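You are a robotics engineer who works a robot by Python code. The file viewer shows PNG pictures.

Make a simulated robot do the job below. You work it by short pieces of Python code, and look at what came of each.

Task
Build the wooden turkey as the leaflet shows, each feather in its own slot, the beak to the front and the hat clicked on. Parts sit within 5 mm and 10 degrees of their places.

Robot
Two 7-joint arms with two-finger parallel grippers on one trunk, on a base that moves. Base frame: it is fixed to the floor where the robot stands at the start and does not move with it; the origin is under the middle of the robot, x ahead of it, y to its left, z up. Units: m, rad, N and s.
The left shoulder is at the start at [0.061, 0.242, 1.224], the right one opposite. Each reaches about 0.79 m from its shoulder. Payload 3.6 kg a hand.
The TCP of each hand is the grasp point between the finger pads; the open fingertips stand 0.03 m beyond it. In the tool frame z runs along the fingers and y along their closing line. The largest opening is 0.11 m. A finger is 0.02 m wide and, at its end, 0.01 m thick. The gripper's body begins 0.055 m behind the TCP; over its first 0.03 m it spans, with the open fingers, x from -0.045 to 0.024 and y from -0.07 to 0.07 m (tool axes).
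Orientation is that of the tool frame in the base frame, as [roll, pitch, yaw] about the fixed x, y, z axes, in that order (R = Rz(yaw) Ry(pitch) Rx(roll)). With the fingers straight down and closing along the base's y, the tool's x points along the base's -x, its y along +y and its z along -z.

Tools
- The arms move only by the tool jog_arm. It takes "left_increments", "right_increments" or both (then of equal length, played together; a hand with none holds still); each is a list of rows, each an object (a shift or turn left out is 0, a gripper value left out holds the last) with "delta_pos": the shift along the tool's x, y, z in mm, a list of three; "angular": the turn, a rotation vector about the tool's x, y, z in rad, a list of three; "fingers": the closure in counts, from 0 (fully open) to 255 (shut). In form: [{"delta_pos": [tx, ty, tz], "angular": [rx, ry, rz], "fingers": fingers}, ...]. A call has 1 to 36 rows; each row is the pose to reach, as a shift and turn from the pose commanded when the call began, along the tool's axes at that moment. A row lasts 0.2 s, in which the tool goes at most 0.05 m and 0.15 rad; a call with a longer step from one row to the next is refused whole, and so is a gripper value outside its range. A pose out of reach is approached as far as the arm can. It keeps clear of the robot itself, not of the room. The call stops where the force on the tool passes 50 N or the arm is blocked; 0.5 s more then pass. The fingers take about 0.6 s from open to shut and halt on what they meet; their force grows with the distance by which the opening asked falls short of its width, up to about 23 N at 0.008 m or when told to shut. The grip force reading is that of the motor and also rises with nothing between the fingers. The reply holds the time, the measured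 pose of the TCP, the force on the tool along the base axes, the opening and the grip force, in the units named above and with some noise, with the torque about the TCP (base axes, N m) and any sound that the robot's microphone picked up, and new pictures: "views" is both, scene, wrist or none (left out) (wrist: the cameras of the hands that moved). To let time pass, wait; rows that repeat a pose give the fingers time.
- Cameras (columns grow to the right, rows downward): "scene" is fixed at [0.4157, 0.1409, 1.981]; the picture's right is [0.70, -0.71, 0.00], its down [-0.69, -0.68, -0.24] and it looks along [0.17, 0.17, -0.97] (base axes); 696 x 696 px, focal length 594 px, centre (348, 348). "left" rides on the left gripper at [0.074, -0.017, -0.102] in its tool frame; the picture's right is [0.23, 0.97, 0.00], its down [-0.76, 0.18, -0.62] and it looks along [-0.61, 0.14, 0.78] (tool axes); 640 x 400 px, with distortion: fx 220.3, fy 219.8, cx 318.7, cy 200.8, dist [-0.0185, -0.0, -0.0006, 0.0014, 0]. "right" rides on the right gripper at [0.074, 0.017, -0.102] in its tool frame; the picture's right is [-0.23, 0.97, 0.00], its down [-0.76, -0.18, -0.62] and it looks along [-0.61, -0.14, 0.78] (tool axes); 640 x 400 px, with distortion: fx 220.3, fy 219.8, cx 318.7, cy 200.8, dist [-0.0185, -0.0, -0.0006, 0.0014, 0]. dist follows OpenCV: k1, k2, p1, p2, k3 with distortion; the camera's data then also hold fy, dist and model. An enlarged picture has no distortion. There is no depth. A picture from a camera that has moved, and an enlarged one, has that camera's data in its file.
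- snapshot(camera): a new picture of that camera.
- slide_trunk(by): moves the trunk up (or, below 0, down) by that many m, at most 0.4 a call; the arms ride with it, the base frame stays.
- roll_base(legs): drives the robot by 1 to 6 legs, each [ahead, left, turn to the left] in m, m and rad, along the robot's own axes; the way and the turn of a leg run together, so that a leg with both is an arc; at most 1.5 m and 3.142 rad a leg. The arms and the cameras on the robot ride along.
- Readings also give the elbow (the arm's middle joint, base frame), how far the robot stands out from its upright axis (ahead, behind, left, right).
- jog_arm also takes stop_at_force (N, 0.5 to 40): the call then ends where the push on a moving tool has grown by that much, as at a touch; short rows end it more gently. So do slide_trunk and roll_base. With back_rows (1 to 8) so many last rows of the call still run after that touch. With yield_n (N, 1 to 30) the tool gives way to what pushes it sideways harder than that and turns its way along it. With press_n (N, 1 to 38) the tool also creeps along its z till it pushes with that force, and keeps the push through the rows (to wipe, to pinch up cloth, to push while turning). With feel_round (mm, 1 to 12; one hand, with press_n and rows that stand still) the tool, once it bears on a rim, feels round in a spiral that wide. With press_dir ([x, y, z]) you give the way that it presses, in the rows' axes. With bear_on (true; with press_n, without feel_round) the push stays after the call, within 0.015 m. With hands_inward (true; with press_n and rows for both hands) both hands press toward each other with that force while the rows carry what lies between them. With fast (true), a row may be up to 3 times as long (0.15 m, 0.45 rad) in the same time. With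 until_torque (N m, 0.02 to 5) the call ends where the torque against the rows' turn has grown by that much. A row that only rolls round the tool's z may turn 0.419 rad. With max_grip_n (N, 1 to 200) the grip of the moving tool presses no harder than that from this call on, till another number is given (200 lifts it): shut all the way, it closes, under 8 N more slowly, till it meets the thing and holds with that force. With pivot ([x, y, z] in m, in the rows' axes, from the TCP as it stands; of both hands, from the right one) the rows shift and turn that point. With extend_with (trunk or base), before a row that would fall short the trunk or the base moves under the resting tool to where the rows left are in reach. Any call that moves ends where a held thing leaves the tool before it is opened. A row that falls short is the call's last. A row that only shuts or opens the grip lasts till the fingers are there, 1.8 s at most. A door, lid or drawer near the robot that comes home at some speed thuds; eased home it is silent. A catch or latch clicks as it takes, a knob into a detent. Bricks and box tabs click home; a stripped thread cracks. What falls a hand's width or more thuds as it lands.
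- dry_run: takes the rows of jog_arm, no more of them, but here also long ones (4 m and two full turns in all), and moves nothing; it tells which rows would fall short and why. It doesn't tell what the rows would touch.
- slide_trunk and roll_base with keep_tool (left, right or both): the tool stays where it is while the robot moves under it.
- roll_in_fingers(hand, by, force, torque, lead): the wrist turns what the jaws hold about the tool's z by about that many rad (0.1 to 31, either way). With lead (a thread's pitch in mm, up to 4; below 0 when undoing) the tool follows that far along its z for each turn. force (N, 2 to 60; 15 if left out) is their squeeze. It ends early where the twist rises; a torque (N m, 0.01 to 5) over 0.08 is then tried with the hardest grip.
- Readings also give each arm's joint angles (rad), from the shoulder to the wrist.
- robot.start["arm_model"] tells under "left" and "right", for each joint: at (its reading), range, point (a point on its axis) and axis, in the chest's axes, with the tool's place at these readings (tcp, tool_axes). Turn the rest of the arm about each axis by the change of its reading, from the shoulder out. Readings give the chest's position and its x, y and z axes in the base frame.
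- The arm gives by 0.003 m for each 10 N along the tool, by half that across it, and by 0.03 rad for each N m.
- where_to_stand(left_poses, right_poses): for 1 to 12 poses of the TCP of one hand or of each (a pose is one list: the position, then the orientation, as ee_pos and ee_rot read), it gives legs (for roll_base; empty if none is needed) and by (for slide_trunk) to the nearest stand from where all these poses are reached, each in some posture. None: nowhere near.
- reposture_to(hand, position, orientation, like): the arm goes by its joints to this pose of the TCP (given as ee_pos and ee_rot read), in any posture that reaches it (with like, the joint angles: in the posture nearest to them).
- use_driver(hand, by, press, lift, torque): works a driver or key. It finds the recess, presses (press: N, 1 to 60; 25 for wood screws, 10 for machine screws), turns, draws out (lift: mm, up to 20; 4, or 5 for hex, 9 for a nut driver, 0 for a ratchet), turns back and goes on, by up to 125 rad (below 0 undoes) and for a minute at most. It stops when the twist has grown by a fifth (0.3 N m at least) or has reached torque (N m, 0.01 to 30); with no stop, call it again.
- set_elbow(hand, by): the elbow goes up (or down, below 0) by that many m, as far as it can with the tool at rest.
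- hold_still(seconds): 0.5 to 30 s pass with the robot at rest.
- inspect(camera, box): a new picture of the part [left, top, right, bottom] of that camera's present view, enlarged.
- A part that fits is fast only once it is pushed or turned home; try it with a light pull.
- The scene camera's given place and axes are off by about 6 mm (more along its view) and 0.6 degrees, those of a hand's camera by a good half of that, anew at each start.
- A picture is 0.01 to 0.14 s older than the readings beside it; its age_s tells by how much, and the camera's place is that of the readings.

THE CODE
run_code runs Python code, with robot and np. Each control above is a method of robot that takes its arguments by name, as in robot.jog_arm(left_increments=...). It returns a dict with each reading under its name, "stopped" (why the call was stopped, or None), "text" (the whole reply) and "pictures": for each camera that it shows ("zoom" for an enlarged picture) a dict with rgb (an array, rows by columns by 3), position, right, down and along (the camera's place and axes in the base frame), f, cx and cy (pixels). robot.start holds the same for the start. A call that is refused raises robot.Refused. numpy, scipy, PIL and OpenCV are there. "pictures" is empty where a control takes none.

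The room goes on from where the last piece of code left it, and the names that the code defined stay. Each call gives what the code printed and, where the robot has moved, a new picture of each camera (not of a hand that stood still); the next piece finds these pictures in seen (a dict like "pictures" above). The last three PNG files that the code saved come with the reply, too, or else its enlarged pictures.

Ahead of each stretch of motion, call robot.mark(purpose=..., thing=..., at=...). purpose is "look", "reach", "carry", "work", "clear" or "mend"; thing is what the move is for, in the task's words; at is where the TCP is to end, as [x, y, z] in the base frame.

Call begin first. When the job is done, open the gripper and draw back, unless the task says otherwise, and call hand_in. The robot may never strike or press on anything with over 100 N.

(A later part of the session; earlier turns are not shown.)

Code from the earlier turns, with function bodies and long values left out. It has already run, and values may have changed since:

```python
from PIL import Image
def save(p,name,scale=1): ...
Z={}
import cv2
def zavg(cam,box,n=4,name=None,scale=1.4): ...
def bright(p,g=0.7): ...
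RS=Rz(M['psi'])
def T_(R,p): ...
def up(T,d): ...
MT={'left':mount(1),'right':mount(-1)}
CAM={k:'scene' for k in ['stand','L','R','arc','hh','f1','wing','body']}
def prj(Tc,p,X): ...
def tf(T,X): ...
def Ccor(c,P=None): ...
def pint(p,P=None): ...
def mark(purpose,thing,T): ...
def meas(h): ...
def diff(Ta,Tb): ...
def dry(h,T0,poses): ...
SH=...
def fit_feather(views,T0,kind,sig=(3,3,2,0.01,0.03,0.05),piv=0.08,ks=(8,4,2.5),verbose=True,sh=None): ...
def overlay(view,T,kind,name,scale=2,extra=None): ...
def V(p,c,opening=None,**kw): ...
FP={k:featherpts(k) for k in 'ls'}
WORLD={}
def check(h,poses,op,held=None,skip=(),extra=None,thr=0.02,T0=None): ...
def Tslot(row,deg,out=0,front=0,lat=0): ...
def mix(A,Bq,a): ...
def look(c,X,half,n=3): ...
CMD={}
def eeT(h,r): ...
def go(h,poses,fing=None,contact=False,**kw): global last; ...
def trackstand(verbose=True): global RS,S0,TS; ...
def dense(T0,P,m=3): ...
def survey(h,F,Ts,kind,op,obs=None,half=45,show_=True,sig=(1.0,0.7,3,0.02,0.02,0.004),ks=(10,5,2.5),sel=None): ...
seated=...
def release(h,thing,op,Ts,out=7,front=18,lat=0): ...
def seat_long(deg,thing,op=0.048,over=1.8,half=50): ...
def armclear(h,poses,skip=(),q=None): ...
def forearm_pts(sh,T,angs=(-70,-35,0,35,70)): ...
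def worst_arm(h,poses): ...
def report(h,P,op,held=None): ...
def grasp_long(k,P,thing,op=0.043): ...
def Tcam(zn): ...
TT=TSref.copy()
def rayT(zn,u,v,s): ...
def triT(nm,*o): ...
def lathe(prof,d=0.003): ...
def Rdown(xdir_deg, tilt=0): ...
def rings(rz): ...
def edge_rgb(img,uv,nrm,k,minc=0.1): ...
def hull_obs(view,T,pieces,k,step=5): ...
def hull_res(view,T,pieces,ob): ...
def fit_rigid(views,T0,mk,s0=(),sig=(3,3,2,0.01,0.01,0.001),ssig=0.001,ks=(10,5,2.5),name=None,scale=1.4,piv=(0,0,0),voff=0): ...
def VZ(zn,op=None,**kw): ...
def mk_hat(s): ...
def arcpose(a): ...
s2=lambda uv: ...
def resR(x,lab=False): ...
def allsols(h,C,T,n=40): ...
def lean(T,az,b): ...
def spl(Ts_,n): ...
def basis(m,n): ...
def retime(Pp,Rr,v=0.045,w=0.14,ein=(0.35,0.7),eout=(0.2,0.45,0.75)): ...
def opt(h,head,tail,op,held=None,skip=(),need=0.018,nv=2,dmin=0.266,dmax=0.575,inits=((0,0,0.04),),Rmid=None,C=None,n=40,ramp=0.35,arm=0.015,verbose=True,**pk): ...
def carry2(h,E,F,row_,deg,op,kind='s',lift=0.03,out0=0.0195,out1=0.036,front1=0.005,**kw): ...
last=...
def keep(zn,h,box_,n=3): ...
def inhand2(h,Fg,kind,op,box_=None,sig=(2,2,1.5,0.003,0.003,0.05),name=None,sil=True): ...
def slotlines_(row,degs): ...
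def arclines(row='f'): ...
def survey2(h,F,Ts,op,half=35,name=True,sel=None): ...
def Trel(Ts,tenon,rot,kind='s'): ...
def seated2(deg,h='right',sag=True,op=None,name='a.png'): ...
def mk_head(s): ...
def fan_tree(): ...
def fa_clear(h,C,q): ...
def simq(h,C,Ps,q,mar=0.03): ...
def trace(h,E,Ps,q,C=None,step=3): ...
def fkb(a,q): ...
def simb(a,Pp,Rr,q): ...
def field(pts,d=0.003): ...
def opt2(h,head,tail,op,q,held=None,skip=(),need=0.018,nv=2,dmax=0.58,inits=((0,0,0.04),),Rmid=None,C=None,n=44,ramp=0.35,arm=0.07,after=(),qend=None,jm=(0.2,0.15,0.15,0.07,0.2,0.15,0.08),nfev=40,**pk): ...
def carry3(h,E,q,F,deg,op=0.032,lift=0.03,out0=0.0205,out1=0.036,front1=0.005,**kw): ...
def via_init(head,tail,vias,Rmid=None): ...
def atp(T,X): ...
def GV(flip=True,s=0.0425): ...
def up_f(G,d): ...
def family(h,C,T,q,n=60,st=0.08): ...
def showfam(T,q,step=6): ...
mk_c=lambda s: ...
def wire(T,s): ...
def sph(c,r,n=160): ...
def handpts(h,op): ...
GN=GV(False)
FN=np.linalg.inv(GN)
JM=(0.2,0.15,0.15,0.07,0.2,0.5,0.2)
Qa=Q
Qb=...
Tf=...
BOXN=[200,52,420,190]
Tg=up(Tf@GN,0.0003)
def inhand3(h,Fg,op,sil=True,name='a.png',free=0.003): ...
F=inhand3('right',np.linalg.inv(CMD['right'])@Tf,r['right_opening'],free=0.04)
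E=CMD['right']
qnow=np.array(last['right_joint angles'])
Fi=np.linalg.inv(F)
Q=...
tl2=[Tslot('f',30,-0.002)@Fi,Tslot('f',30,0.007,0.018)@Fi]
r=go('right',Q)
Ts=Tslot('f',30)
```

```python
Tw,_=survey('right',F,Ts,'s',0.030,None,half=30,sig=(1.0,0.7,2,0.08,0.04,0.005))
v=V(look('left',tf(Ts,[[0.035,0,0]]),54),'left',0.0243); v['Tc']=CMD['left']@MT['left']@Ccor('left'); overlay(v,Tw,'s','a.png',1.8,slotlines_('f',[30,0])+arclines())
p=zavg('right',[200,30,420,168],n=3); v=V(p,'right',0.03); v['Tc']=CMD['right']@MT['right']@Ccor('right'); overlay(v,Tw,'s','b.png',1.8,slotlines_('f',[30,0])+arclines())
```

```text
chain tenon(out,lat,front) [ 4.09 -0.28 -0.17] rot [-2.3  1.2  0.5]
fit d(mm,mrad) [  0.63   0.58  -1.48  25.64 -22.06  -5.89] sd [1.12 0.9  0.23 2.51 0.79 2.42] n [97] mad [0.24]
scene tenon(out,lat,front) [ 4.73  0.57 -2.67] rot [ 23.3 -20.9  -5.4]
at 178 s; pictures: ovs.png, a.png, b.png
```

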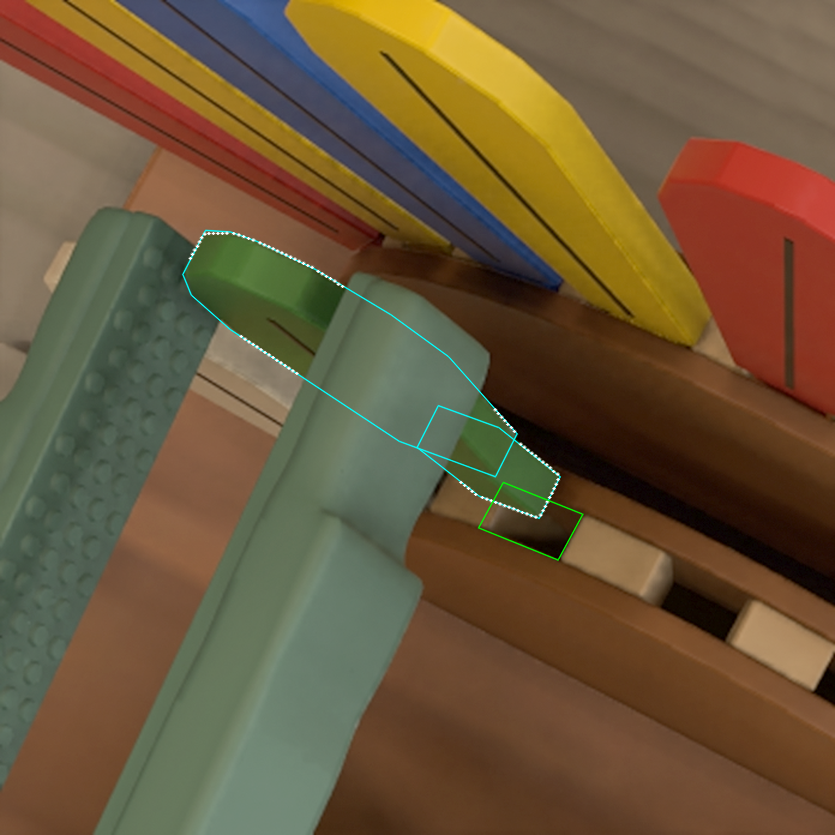

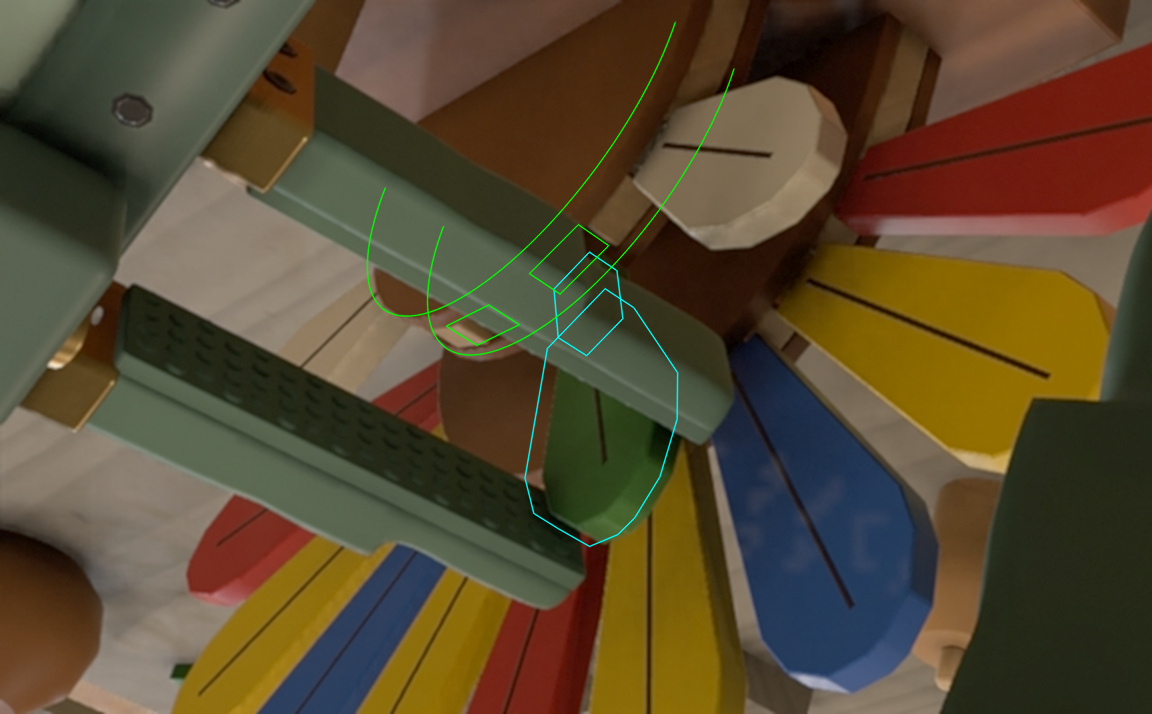

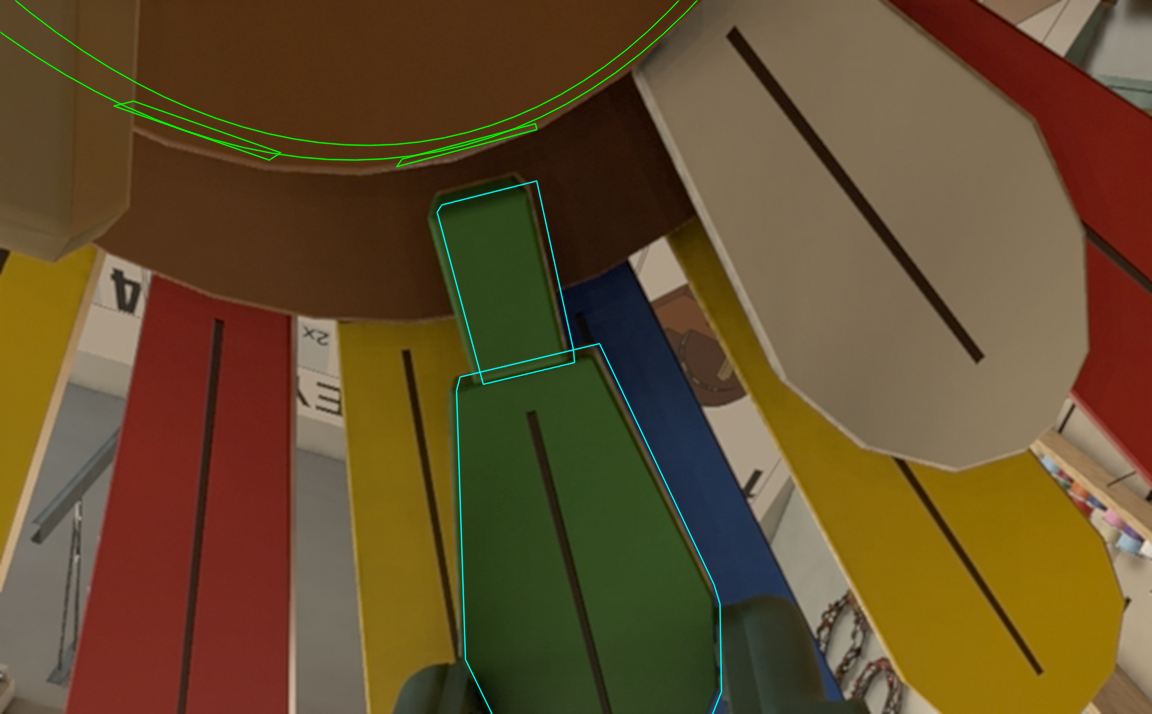

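```python
Tw=Trel(Ts,[3.8,1.0,-2.75],[22,-20,-3]); Fm=np.linalg.inv(CMD['right'])@Tw
check('right',[Tslot('f',30,o)@np.linalg.inv(Fm) for o in(0.008,0,-0.0023)],0.030,thr=0.02)
E=CMD['right']
def insert2(h,Tw,Ts,thing,over=1.8,stop=6,pre=1):
    E=CMD[h]; F=np.linalg.inv(E)@Tw; tl=SH['s']['tl']; gap=tf(np.linalg.inv(Ts)@Tw,[-tl,0,0])[0][0]*1000
    at=lambda out:Ts@T_(np.eye(3),[tl+out/1000,0,0])@np.linalg.inv(F); end=-tl*1000-0.5-over
    P=[at(o) for o in [max(gap-1.2,min(gap,2.2)),0.9,-2,-6,-11,-15,end+1.5,end]]; mark('work',thing,P[-1])
    r=go(h,P,contact=True,stop_at_force=stop)
    d=tf(np.linalg.inv(Ts)@mix(eeT(h,r),meas(h),0.5)@F,[0,0,0])[0]*1000; print('   shoulder from rim (reading)',d.round(1),'force in slot axes',(Ts[:3,:3].T@np.array(r[h+'_contact_force'])).round(1))
    return r,F,d
if dry('right',E,[Tslot('f',30,*o)@np.linalg.inv(Fm) for o in((0.018,),(0.008,),(-0.0023,),(0.007,0.018))]):
    r,Fm,d=insert2('right',Tw,Ts,'green feather')
    save(bright(zavg('right',[200,52,440,202],n=2)),'a.png',1.8)
```

```text
clear(3 rows) 0:fing-inf60 12 | 1:fing-inf60 7 | 2:fing-inf60 6
dry 4 every row is in reach
t 179.5 stop None pos [0.5021, 0.3152, 1.0071] F [-0.1, 1.3, 1.7] Tq [0.07, -0.04, 0.07] open 0.03 grip 23.2 q [0.737, 0.218, -1.328, 1.855, -0.035, -2.379, 1.73]
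    ["right joints allow a turn about the tool's z of: [1.92, -5.236]"]
   F tool [-2.1  0.2  0.3]
   reading - estimate: ee [-1.6  1.4  0.1  2.1 -0.7  0.8] cam [-1.6  0.7  1.5  4.9 -0.9  0.3] fk [-0.4  0.3  0.8  6.  -2.   0.2]
   shoulder from rim (reading) [-0.7  1.1 -0.8] force in slot axes [ 2.1  0.3 -0.3]
at 179 s; pictures: scene, right, a.png
```

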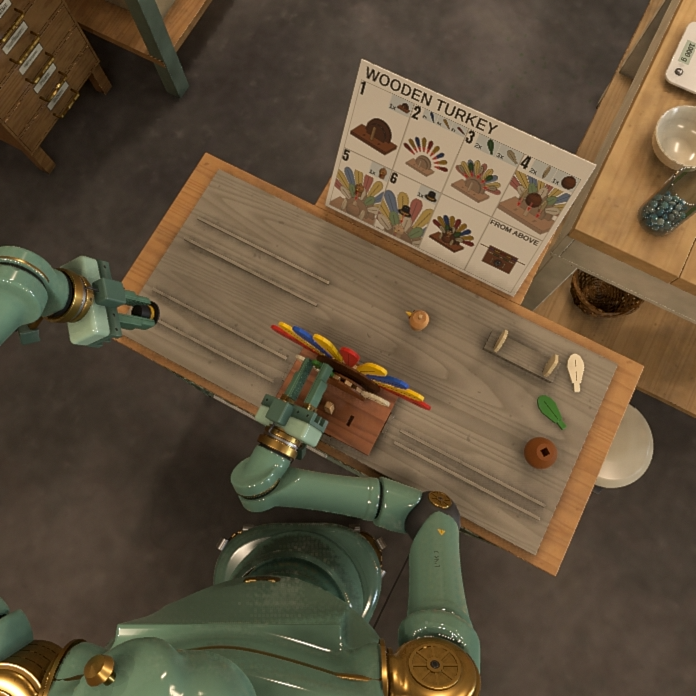

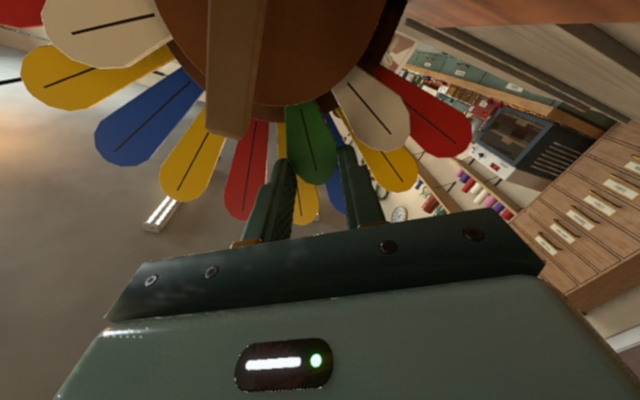

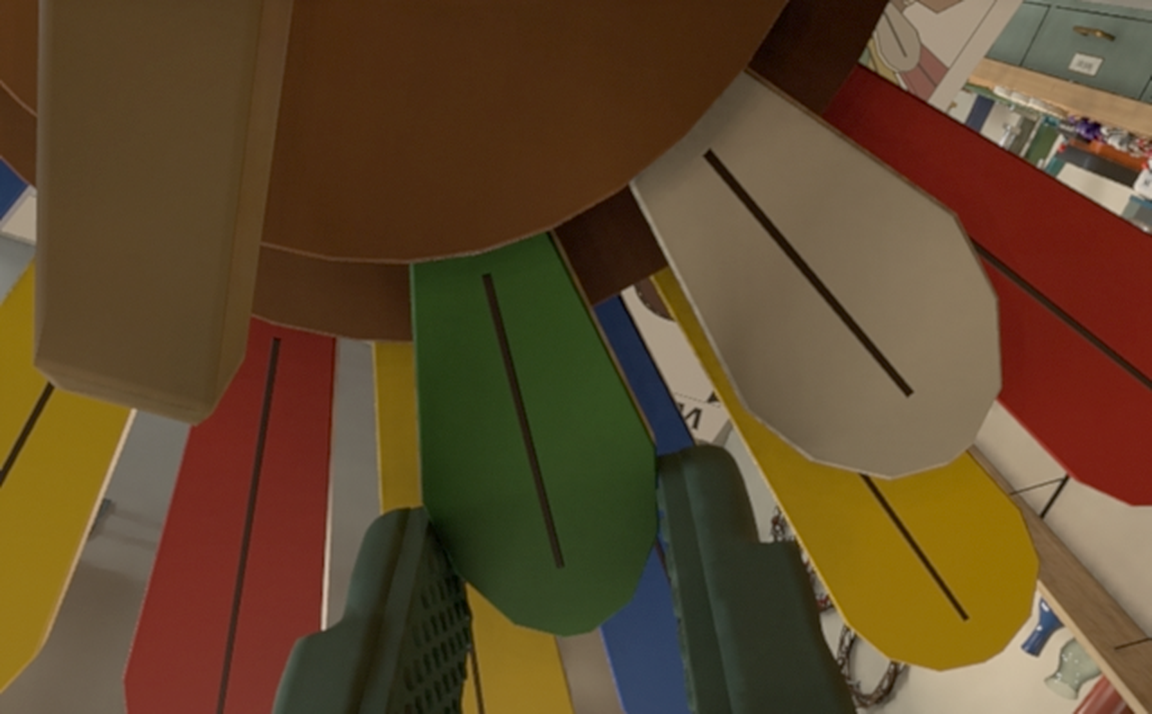

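```python
r=release('right','green feather',0.038,Ts,out=5,front=18); trackstand()
Tin=seated('f',30,None,True,half=35,h='right'); WORLD['inf30']=tf(Tin,FP['s'])
save(bright(zavg('right',[160,20,460,207],n=2)),'a.png',1.8)
```

```text
t 180.9 stop None pos [0.4843, 0.3103, 1.0105] F [-0.1, -1.2, 0.4] Tq [-0.03, 0.0, 0.0] open 0.0377 grip 0.1 q [0.703, 0.187, -1.326, 1.88, -0.058, -2.417, 1.716]
    ["right joints allow a turn about the tool's z of: [1.92, -5.236]"]
   F tool [ 0.2 -1.1 -0.5]
   reading - estimate: ee [ 0.2  0.1 -0.4  3.3  0.  -0.8] cam [-1.1  1.2  0.1  1.5  0.   0.1] fk [ 0.5 -0.5  0.4  2.8 -0.9  3.2]
stand moved (mm,mm,mrad) [ 0.98  0.47 -0.77] n 7 mad 0.22
fit d(mm,mrad) [ 0.67  0.11  0.16 -9.37 -4.91 -9.1 ] sd [ 0.87  0.35  0.1   1.86  2.92 14.53] n [115] mad [0.18]
f 30 tenon(out,lat,front) [-15.43  -0.26   0.12] rot [-9.2 -5.2 50.9]
at 181 s; pictures: scene, right, seat0.png, a.png
```

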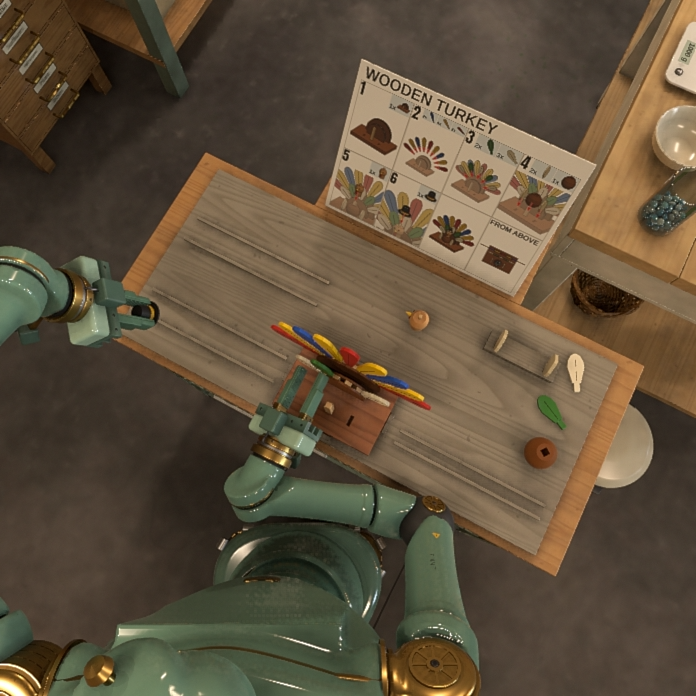

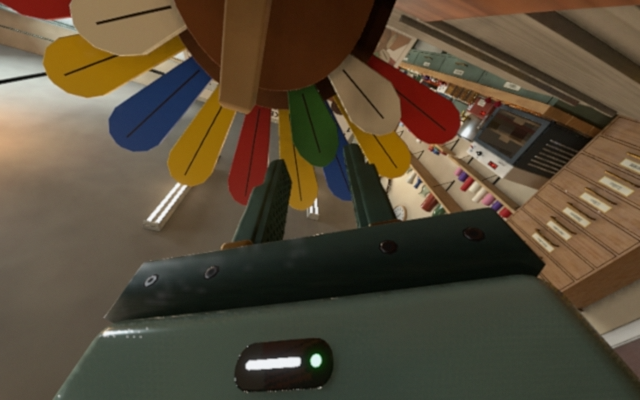

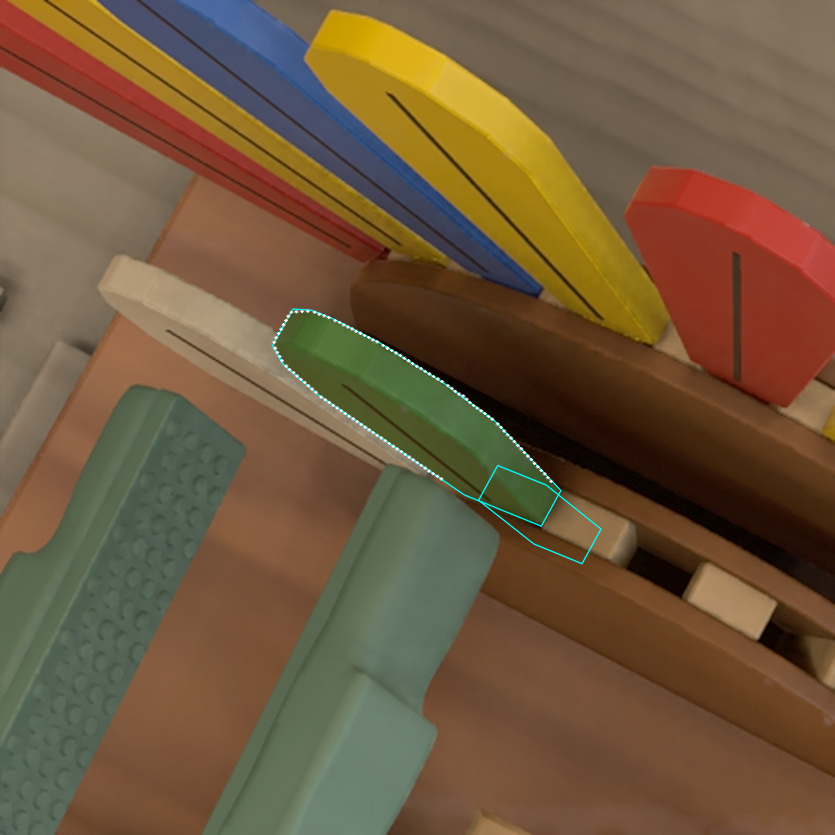

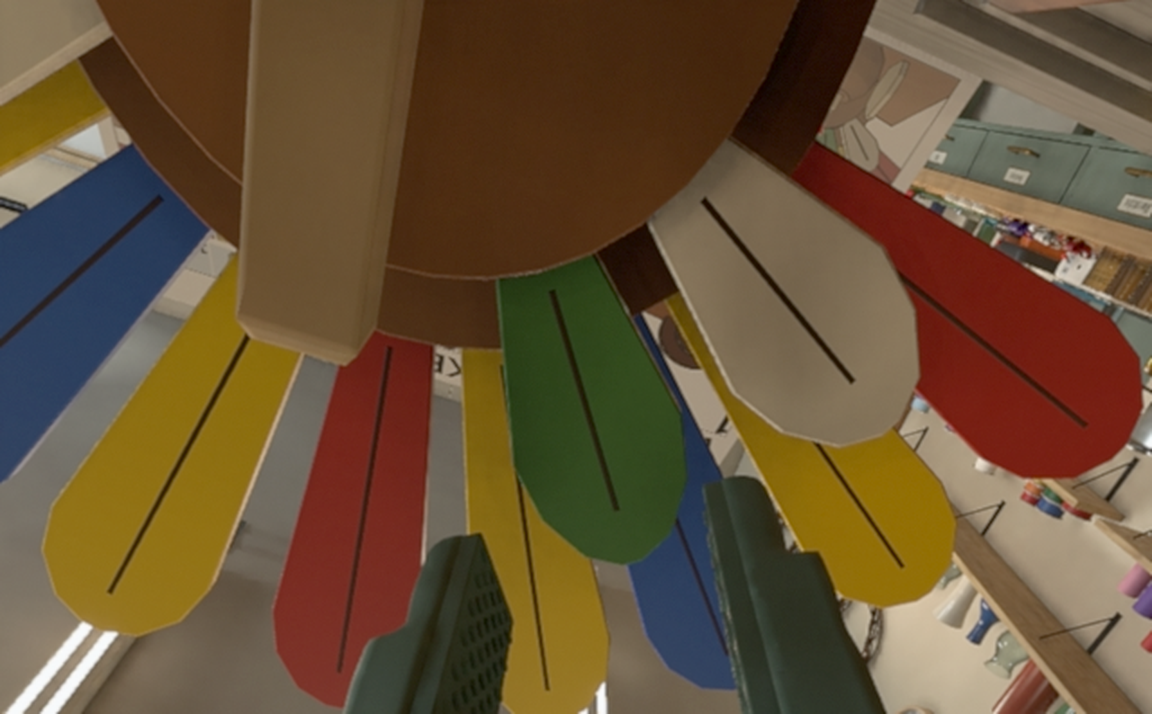

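```python
Z['ws']=look('scene',tf(TT,[[0.225,-0.305,0.0]]),48,n=4); CAM['ws']='scene'
save(bright(Z['ws']),'a.png',1.6); save(bright(Z['r4w']),'b.png',2)
ims=[bright(Z[k])['rgb'] for k in ['l8w','l9w','l10w','l11w','r5w','r7w']]
print([a.shape for a in ims])
W_=np.concatenate([np.concatenate([cv2.resize(a,(640,400)) for a in ims[i:i+2]],1) for i in(0,2,4)],0); Image.fromarray(W_).save('c.png')
```

```text
[(397, 640, 3), (397, 640, 3), (397, 640, 3), (397, 640, 3), (397, 640, 3), (397, 640, 3)]
at 181 s; pictures: a.png, b.png, c.png
```

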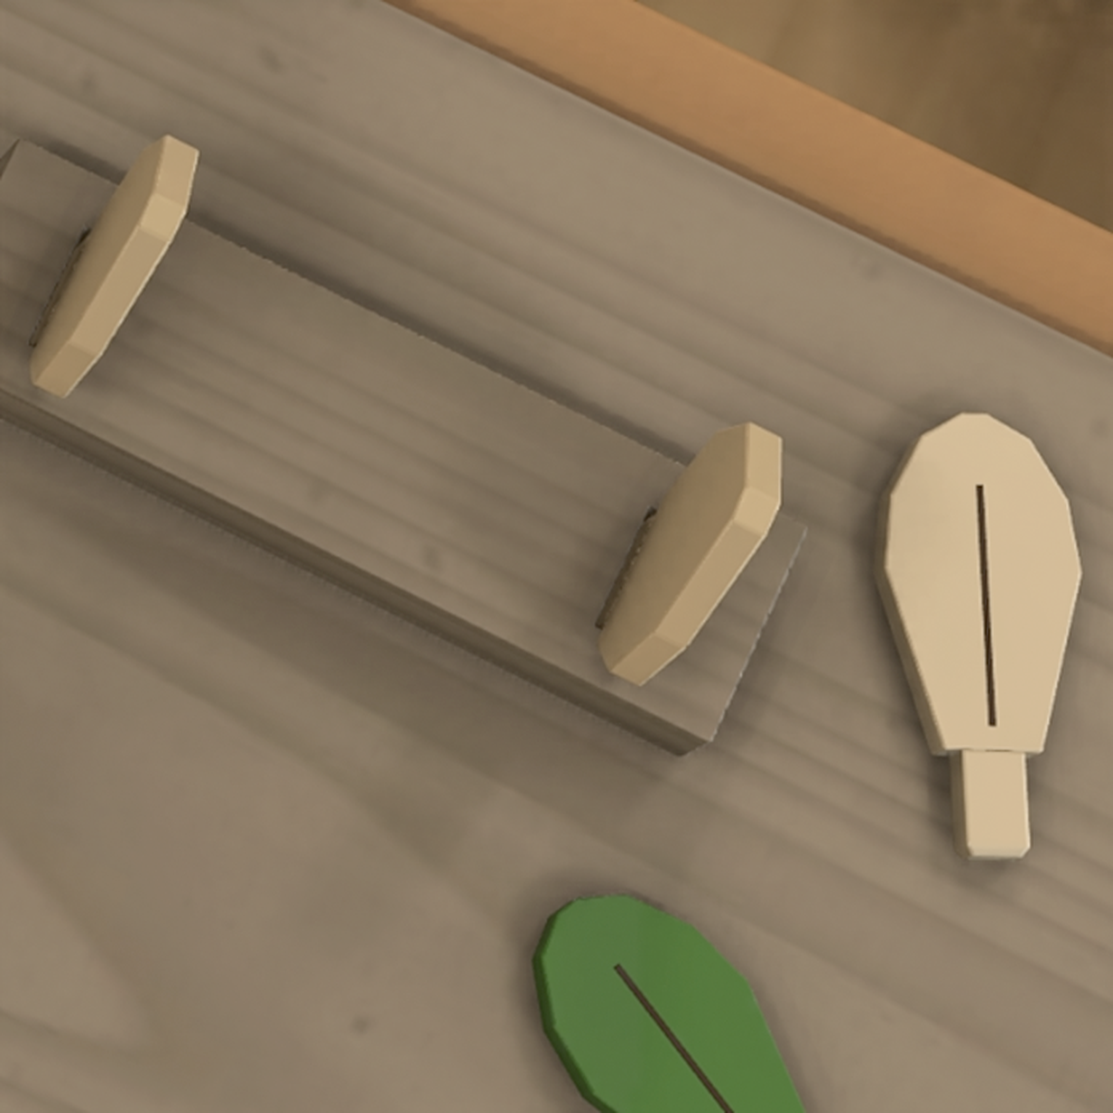

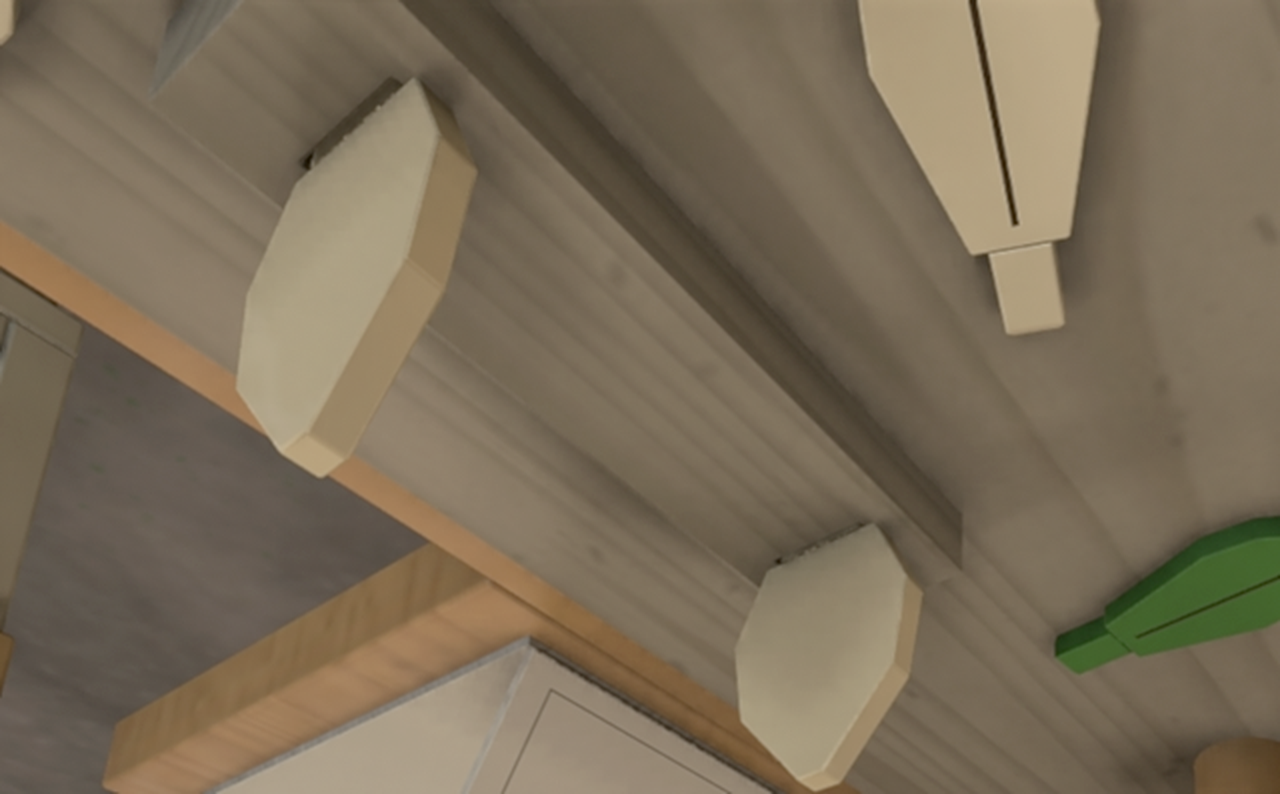

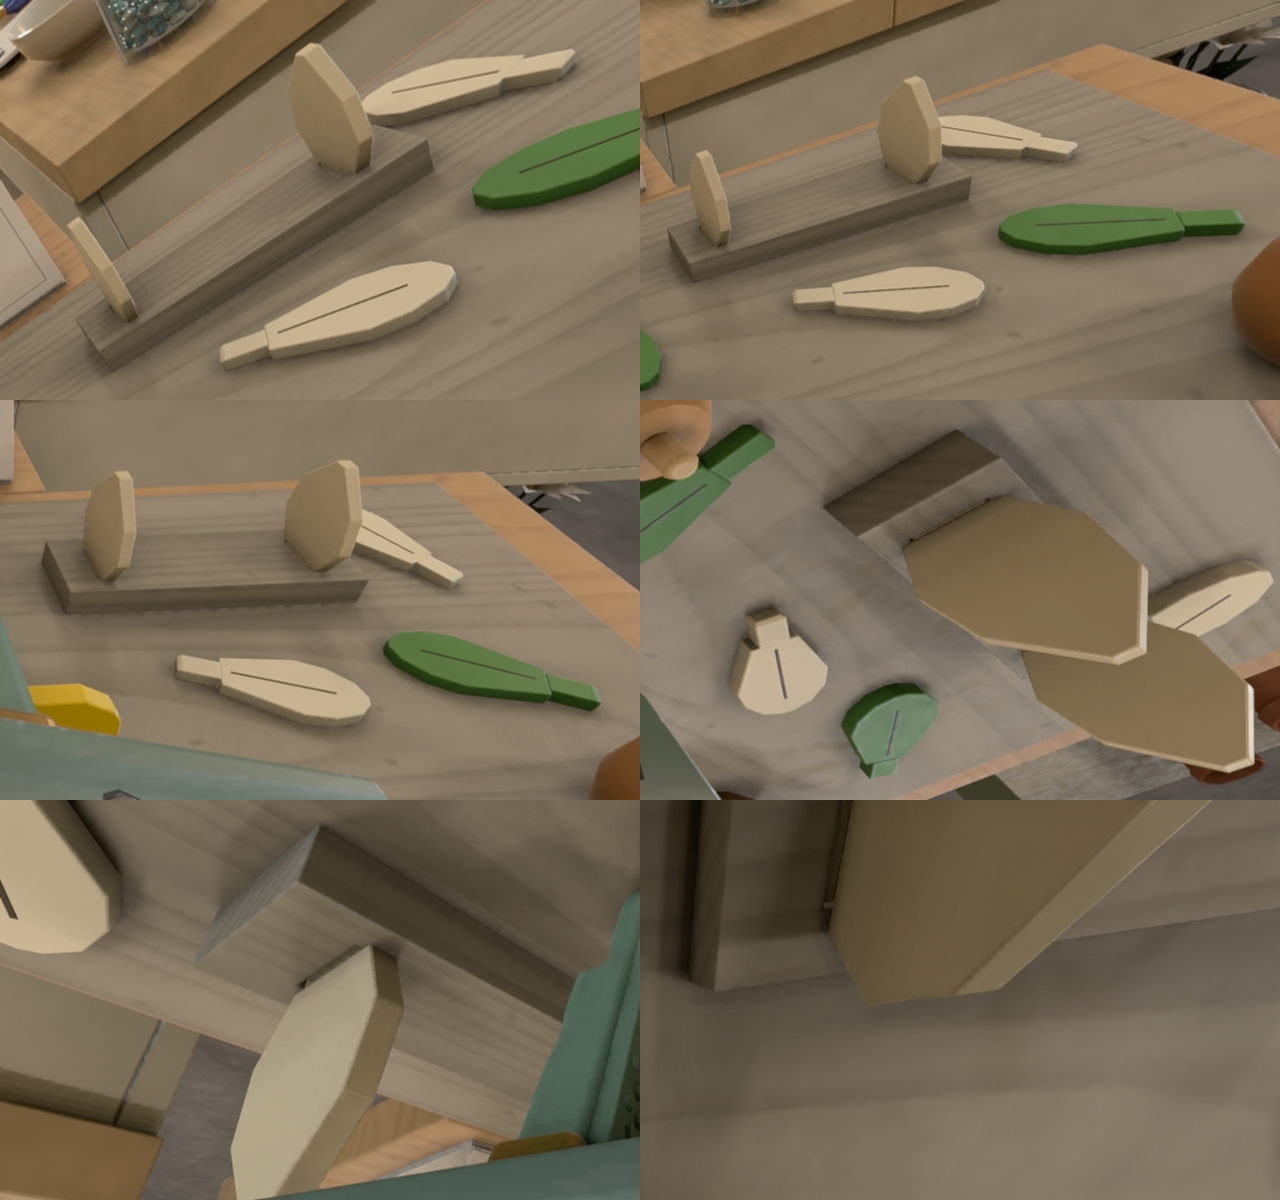

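```python
def onY(zn,uvs,s,Y):
    o_=[]
    for u,v in uvs:
        o,d=rayT(zn,u,v,s); o_.append(o+d*(Y-o[1])/d[1])
    return np.array(o_)
a1=triT('wr top near',('r4w',309,433,2),('r3w',365,368,2),('ws',762,528,1.6))
a2=triT('wr low near',('r4w',440,112,2),('r3w',518,133,2),('ws',640,685,1.6))
Yf=(a1[1]+a2[1])/2
print((onY('r4w',[(415,79),(440,112),(408,260),(309,433),(281,452),(237,387),(246,298),(297,184)],2,Yf)*1000).round(1).tolist())
print((onY('l11w',[(1000-640,495-400),(1083-640,513-400),(1141-640,567-400),(1138-640,645-400),(1110-640,657-400),(988-640,640-400),(920-640,598-400),(903-640,548-400)],1,-0.2168)*1000).round(1).tolist())
for nm,uv in (('holder near right top',(712,740)),('far right top',(806,530)),('far left top',(18,141))):
    o,d=rayT('ws',*uv,1.6); print(nm,((o+d*(-0.0053-o[2])/d[2])*1000).round(1))
triT('holder nr top',('ws',712,740,1.6),('r5w',305,78,1)); triT('holder fr top',('ws',806,530,1.6),('r5w',196,162,1),('r4w',152,98,2))
save(bright(Z['s4']),'a.png',1.5); save(bright(Z['l9leaf']),'b.png',2); save(bright(Z['s7']),'c.png',1.5)
```

```text
wr top near [ 229.4 -322.2   49.3] [1.3, 3.6, 2.4]
wr low near [ 209.5 -322.5    9.8] [0.9, 1.5, 0.8]
[[218.3, -322.3, -4.1], [210.5, -322.3, 7.5], [211.7, -322.3, 31.1], [227.7, -322.3, 49.1], [234.0, -322.3, 48.9], [250.7, -322.3, 29.9], [254.4, -322.3, 12.0], [246.2, -322.3, -4.3]]
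[[241.9, -216.8, -2.2], [249.7, -216.8, 13.3], [246.3, -216.8, 32.4], [231.2, -216.8, 49.1], [225.1, -216.8, 49.2], [210.0, -216.8, 33.2], [206.9, -216.8, 14.3], [214.6, -216.8, -1.7]]
holder near right top [ 210.7 -339.5   -5.3]
far right top [ 249.5 -339.3   -5.3]
far left top [ 249.4 -199.9   -5.3]
holder nr top [ 210.4 -339.1   -4.4] [0.1, 0.1]
holder fr top [ 249.5 -339.4   -3.9] [0.7, 0.2, 0.8]
at 181 s; pictures: a.png, b.png, c.png
```

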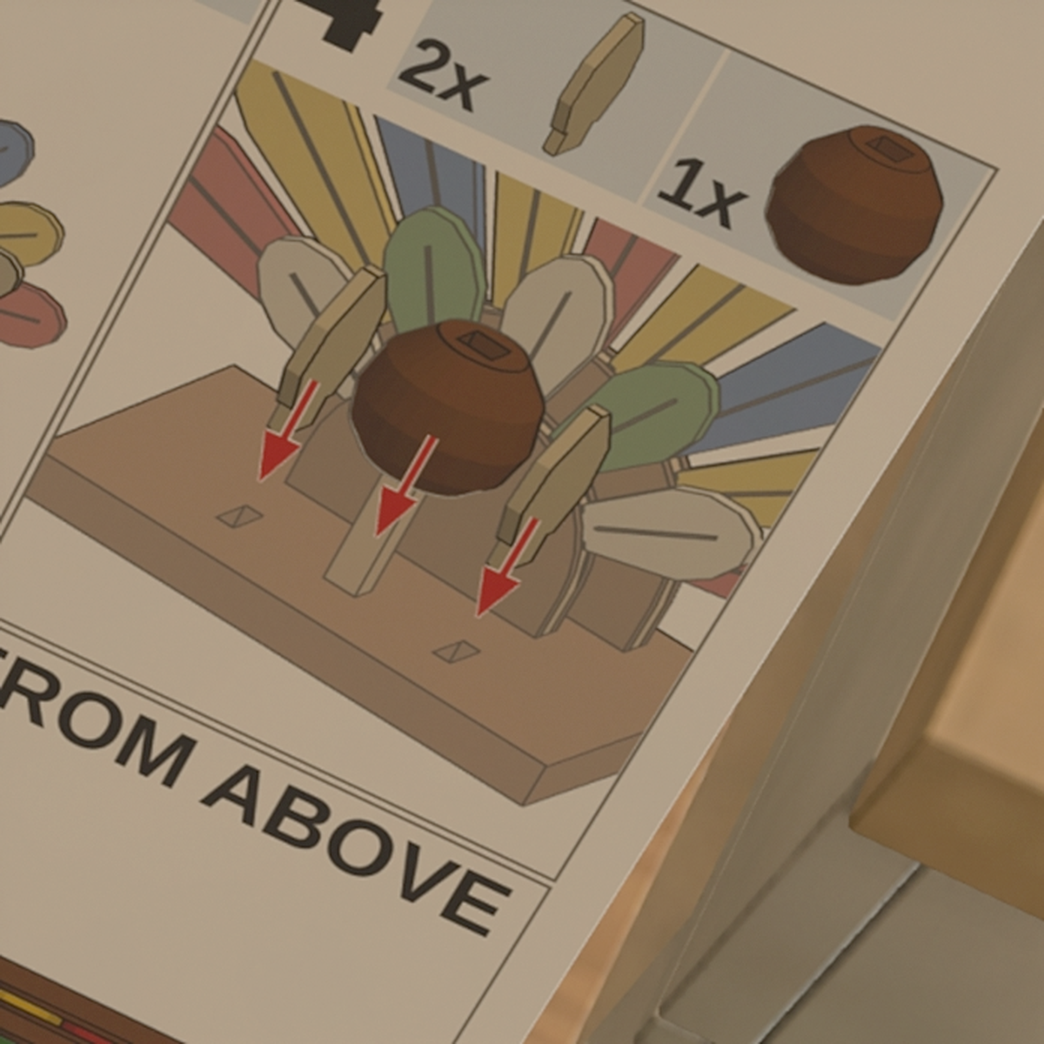

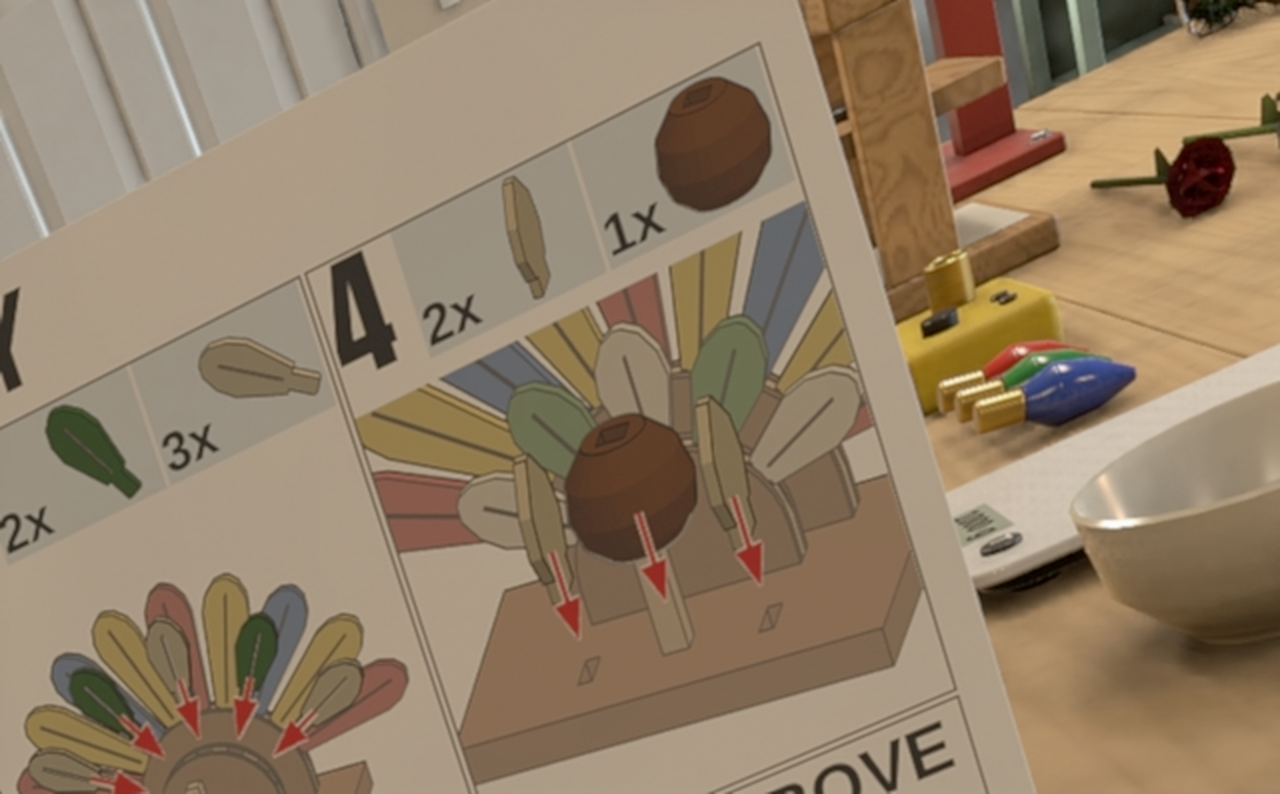

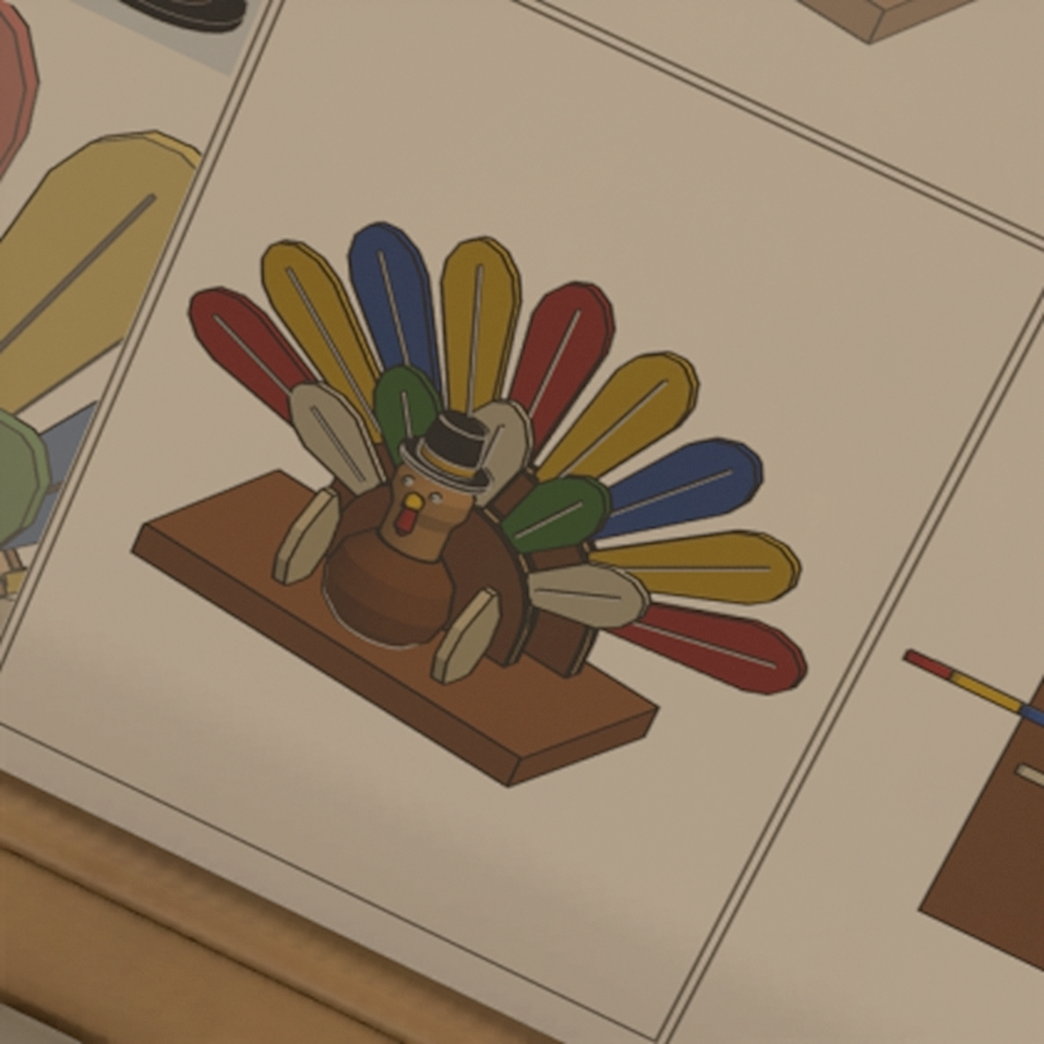

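```python
def mk_wing(s):
    w0,w1,z1,w2,z2,w3,z3,t=s
    return [(np.array([[a*w,b*t/2,z] for w,z in((w0,0),(w1,z1),(w2,z2),(w3,z3)) for a in(-1,1) for b in(-1,1)]),[])]
SW0=[0.014,0.0218,0.0152,0.019,0.034,0.003,0.052,0.006]
def wmask(zn,T,s): return [prj(Tcam(zn),pint(Z[zn]),tf(T,mk_wing(s)[0][0]))]
Twr0=TT@T_(np.eye(3),[0.230,-0.3195,-0.003]); Twl0=TT@T_(np.eye(3),[0.230,-0.2195,-0.003])
vs=[VZ('ws'),VZ('r4w'),VZ('r3w'),VZ('l8w'),VZ('l10w'),VZ('r5w',0.0308)]
Twr,SWING=fit_rigid(vs,Twr0,mk_wing,SW0,sig=(2,2,2,0.04,0.04,0.04),ssig=0.0015,ks=(16,8,4,2.5),name='w',voff=0.0008,scale=1.0)
print('wr',diff(TT,Twr))
ims=[cv2.resize(np.array(Image.open('w%d.png'%i).convert('RGB')),(640,400)) for i in range(6)]
Image.fromarray(np.concatenate([np.concatenate(ims[i:i+2],1) for i in(0,2,4)],0)).save('a.png')
vs=[VZ('ws'),VZ('r4w'),VZ('r3w'),VZ('l11w'),VZ('l10w'),VZ('l8w')]
Twl,sw2=fit_rigid(vs,Twl0,mk_wing,SWING,sig=(2,2,2,0.04,0.04,0.04),ssig=0.0003,ks=(16,8,4,2.5),name='w',voff=0.0008,scale=1.0)
print('wl',diff(TT,Twl))
ims=[cv2.resize(np.array(Image.open('w%d.png'%i).convert('RGB')),(640,400)) for i in range(6)]
Image.fromarray(np.concatenate([np.concatenate(ims[i:i+2],1) for i in(0,2,4)],0)).save('b.png')
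Image.fromarray(np.zeros((8,8,3),np.uint8)).save('c.png')
```

```text
fit d [ 0.96 -0.46 -1.78  3.03 -8.36 -1.44] sd [0.75 0.43 0.86 1.55 6.31 2.17] shape [13.6  21.83 16.46 19.02 34.04  3.1  52.72  5.67] voff [-0.9  0.2 -0.1  0.1 -0.1  1.3  0.3 -0.1  1.5 -0.1 -0.1 -0.6 -0.3 -0.5 -0.3  1.8  1.5 -0.4] n [85, 97, 75, 68, 61, 113] mad [0.31, 0.26, 0.22, 0.46, 0.39, 0.32]
wr [ 231.  -320.    -4.8    3.    -8.4   -1.4]
fit d [-0.24 -0.17 -0.58  2.22 -5.01  2.54] sd [0.71 0.43 0.75 2.75 4.13 3.26] shape [13.67 21.76 15.89 18.85 34.18  3.02 52.07  5.68] voff [ 0.   0.1  0.   1.2  0.4  0.5  1.6  0.2  0.4 -0.6 -1.4 -0.1 -0.6  0.  -0.4 -0.2 -0.1 -0.6] n [81, 65, 62, 133, 54, 51] mad [0.27, 0.35, 0.19, 0.23, 0.27, 0.31]
wl [ 229.8 -219.7   -3.6    2.2   -5.     2.5]
at 181 s; pictures: w5.png, b.png, c.png
```

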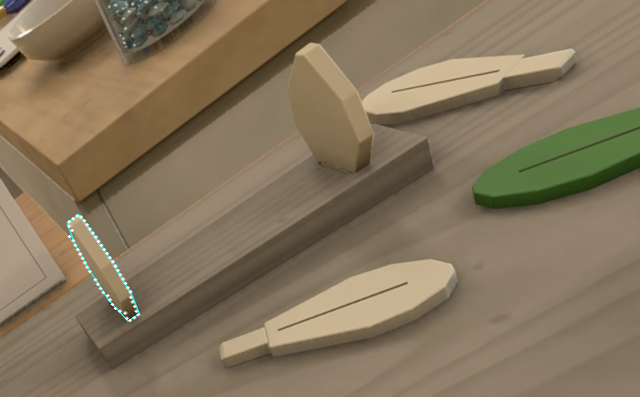

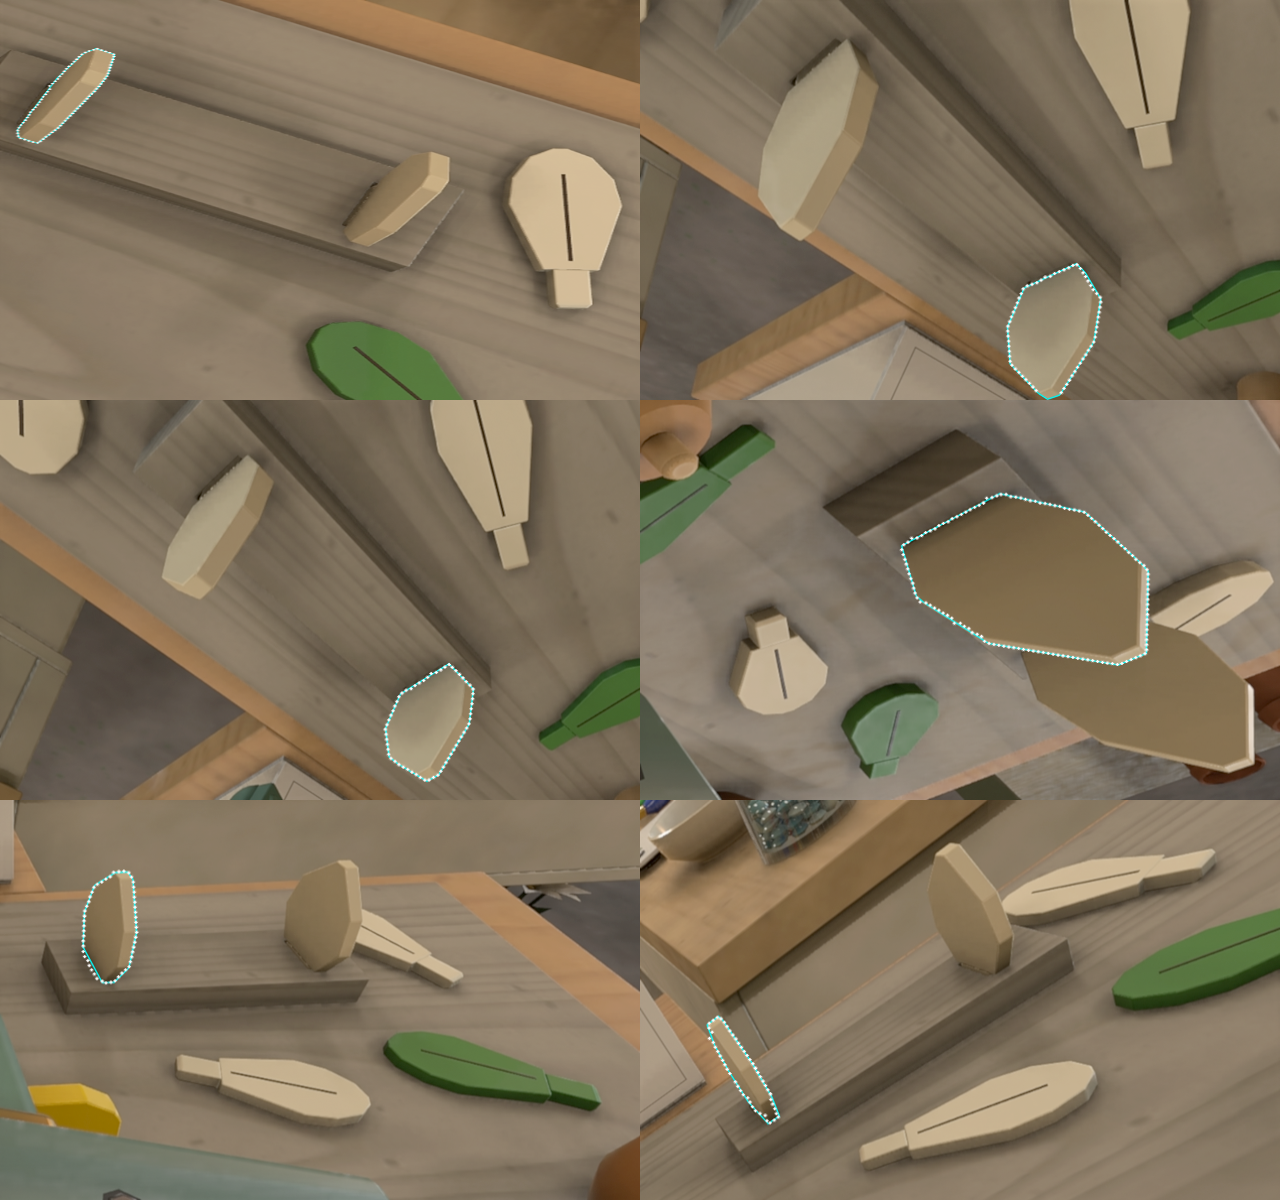

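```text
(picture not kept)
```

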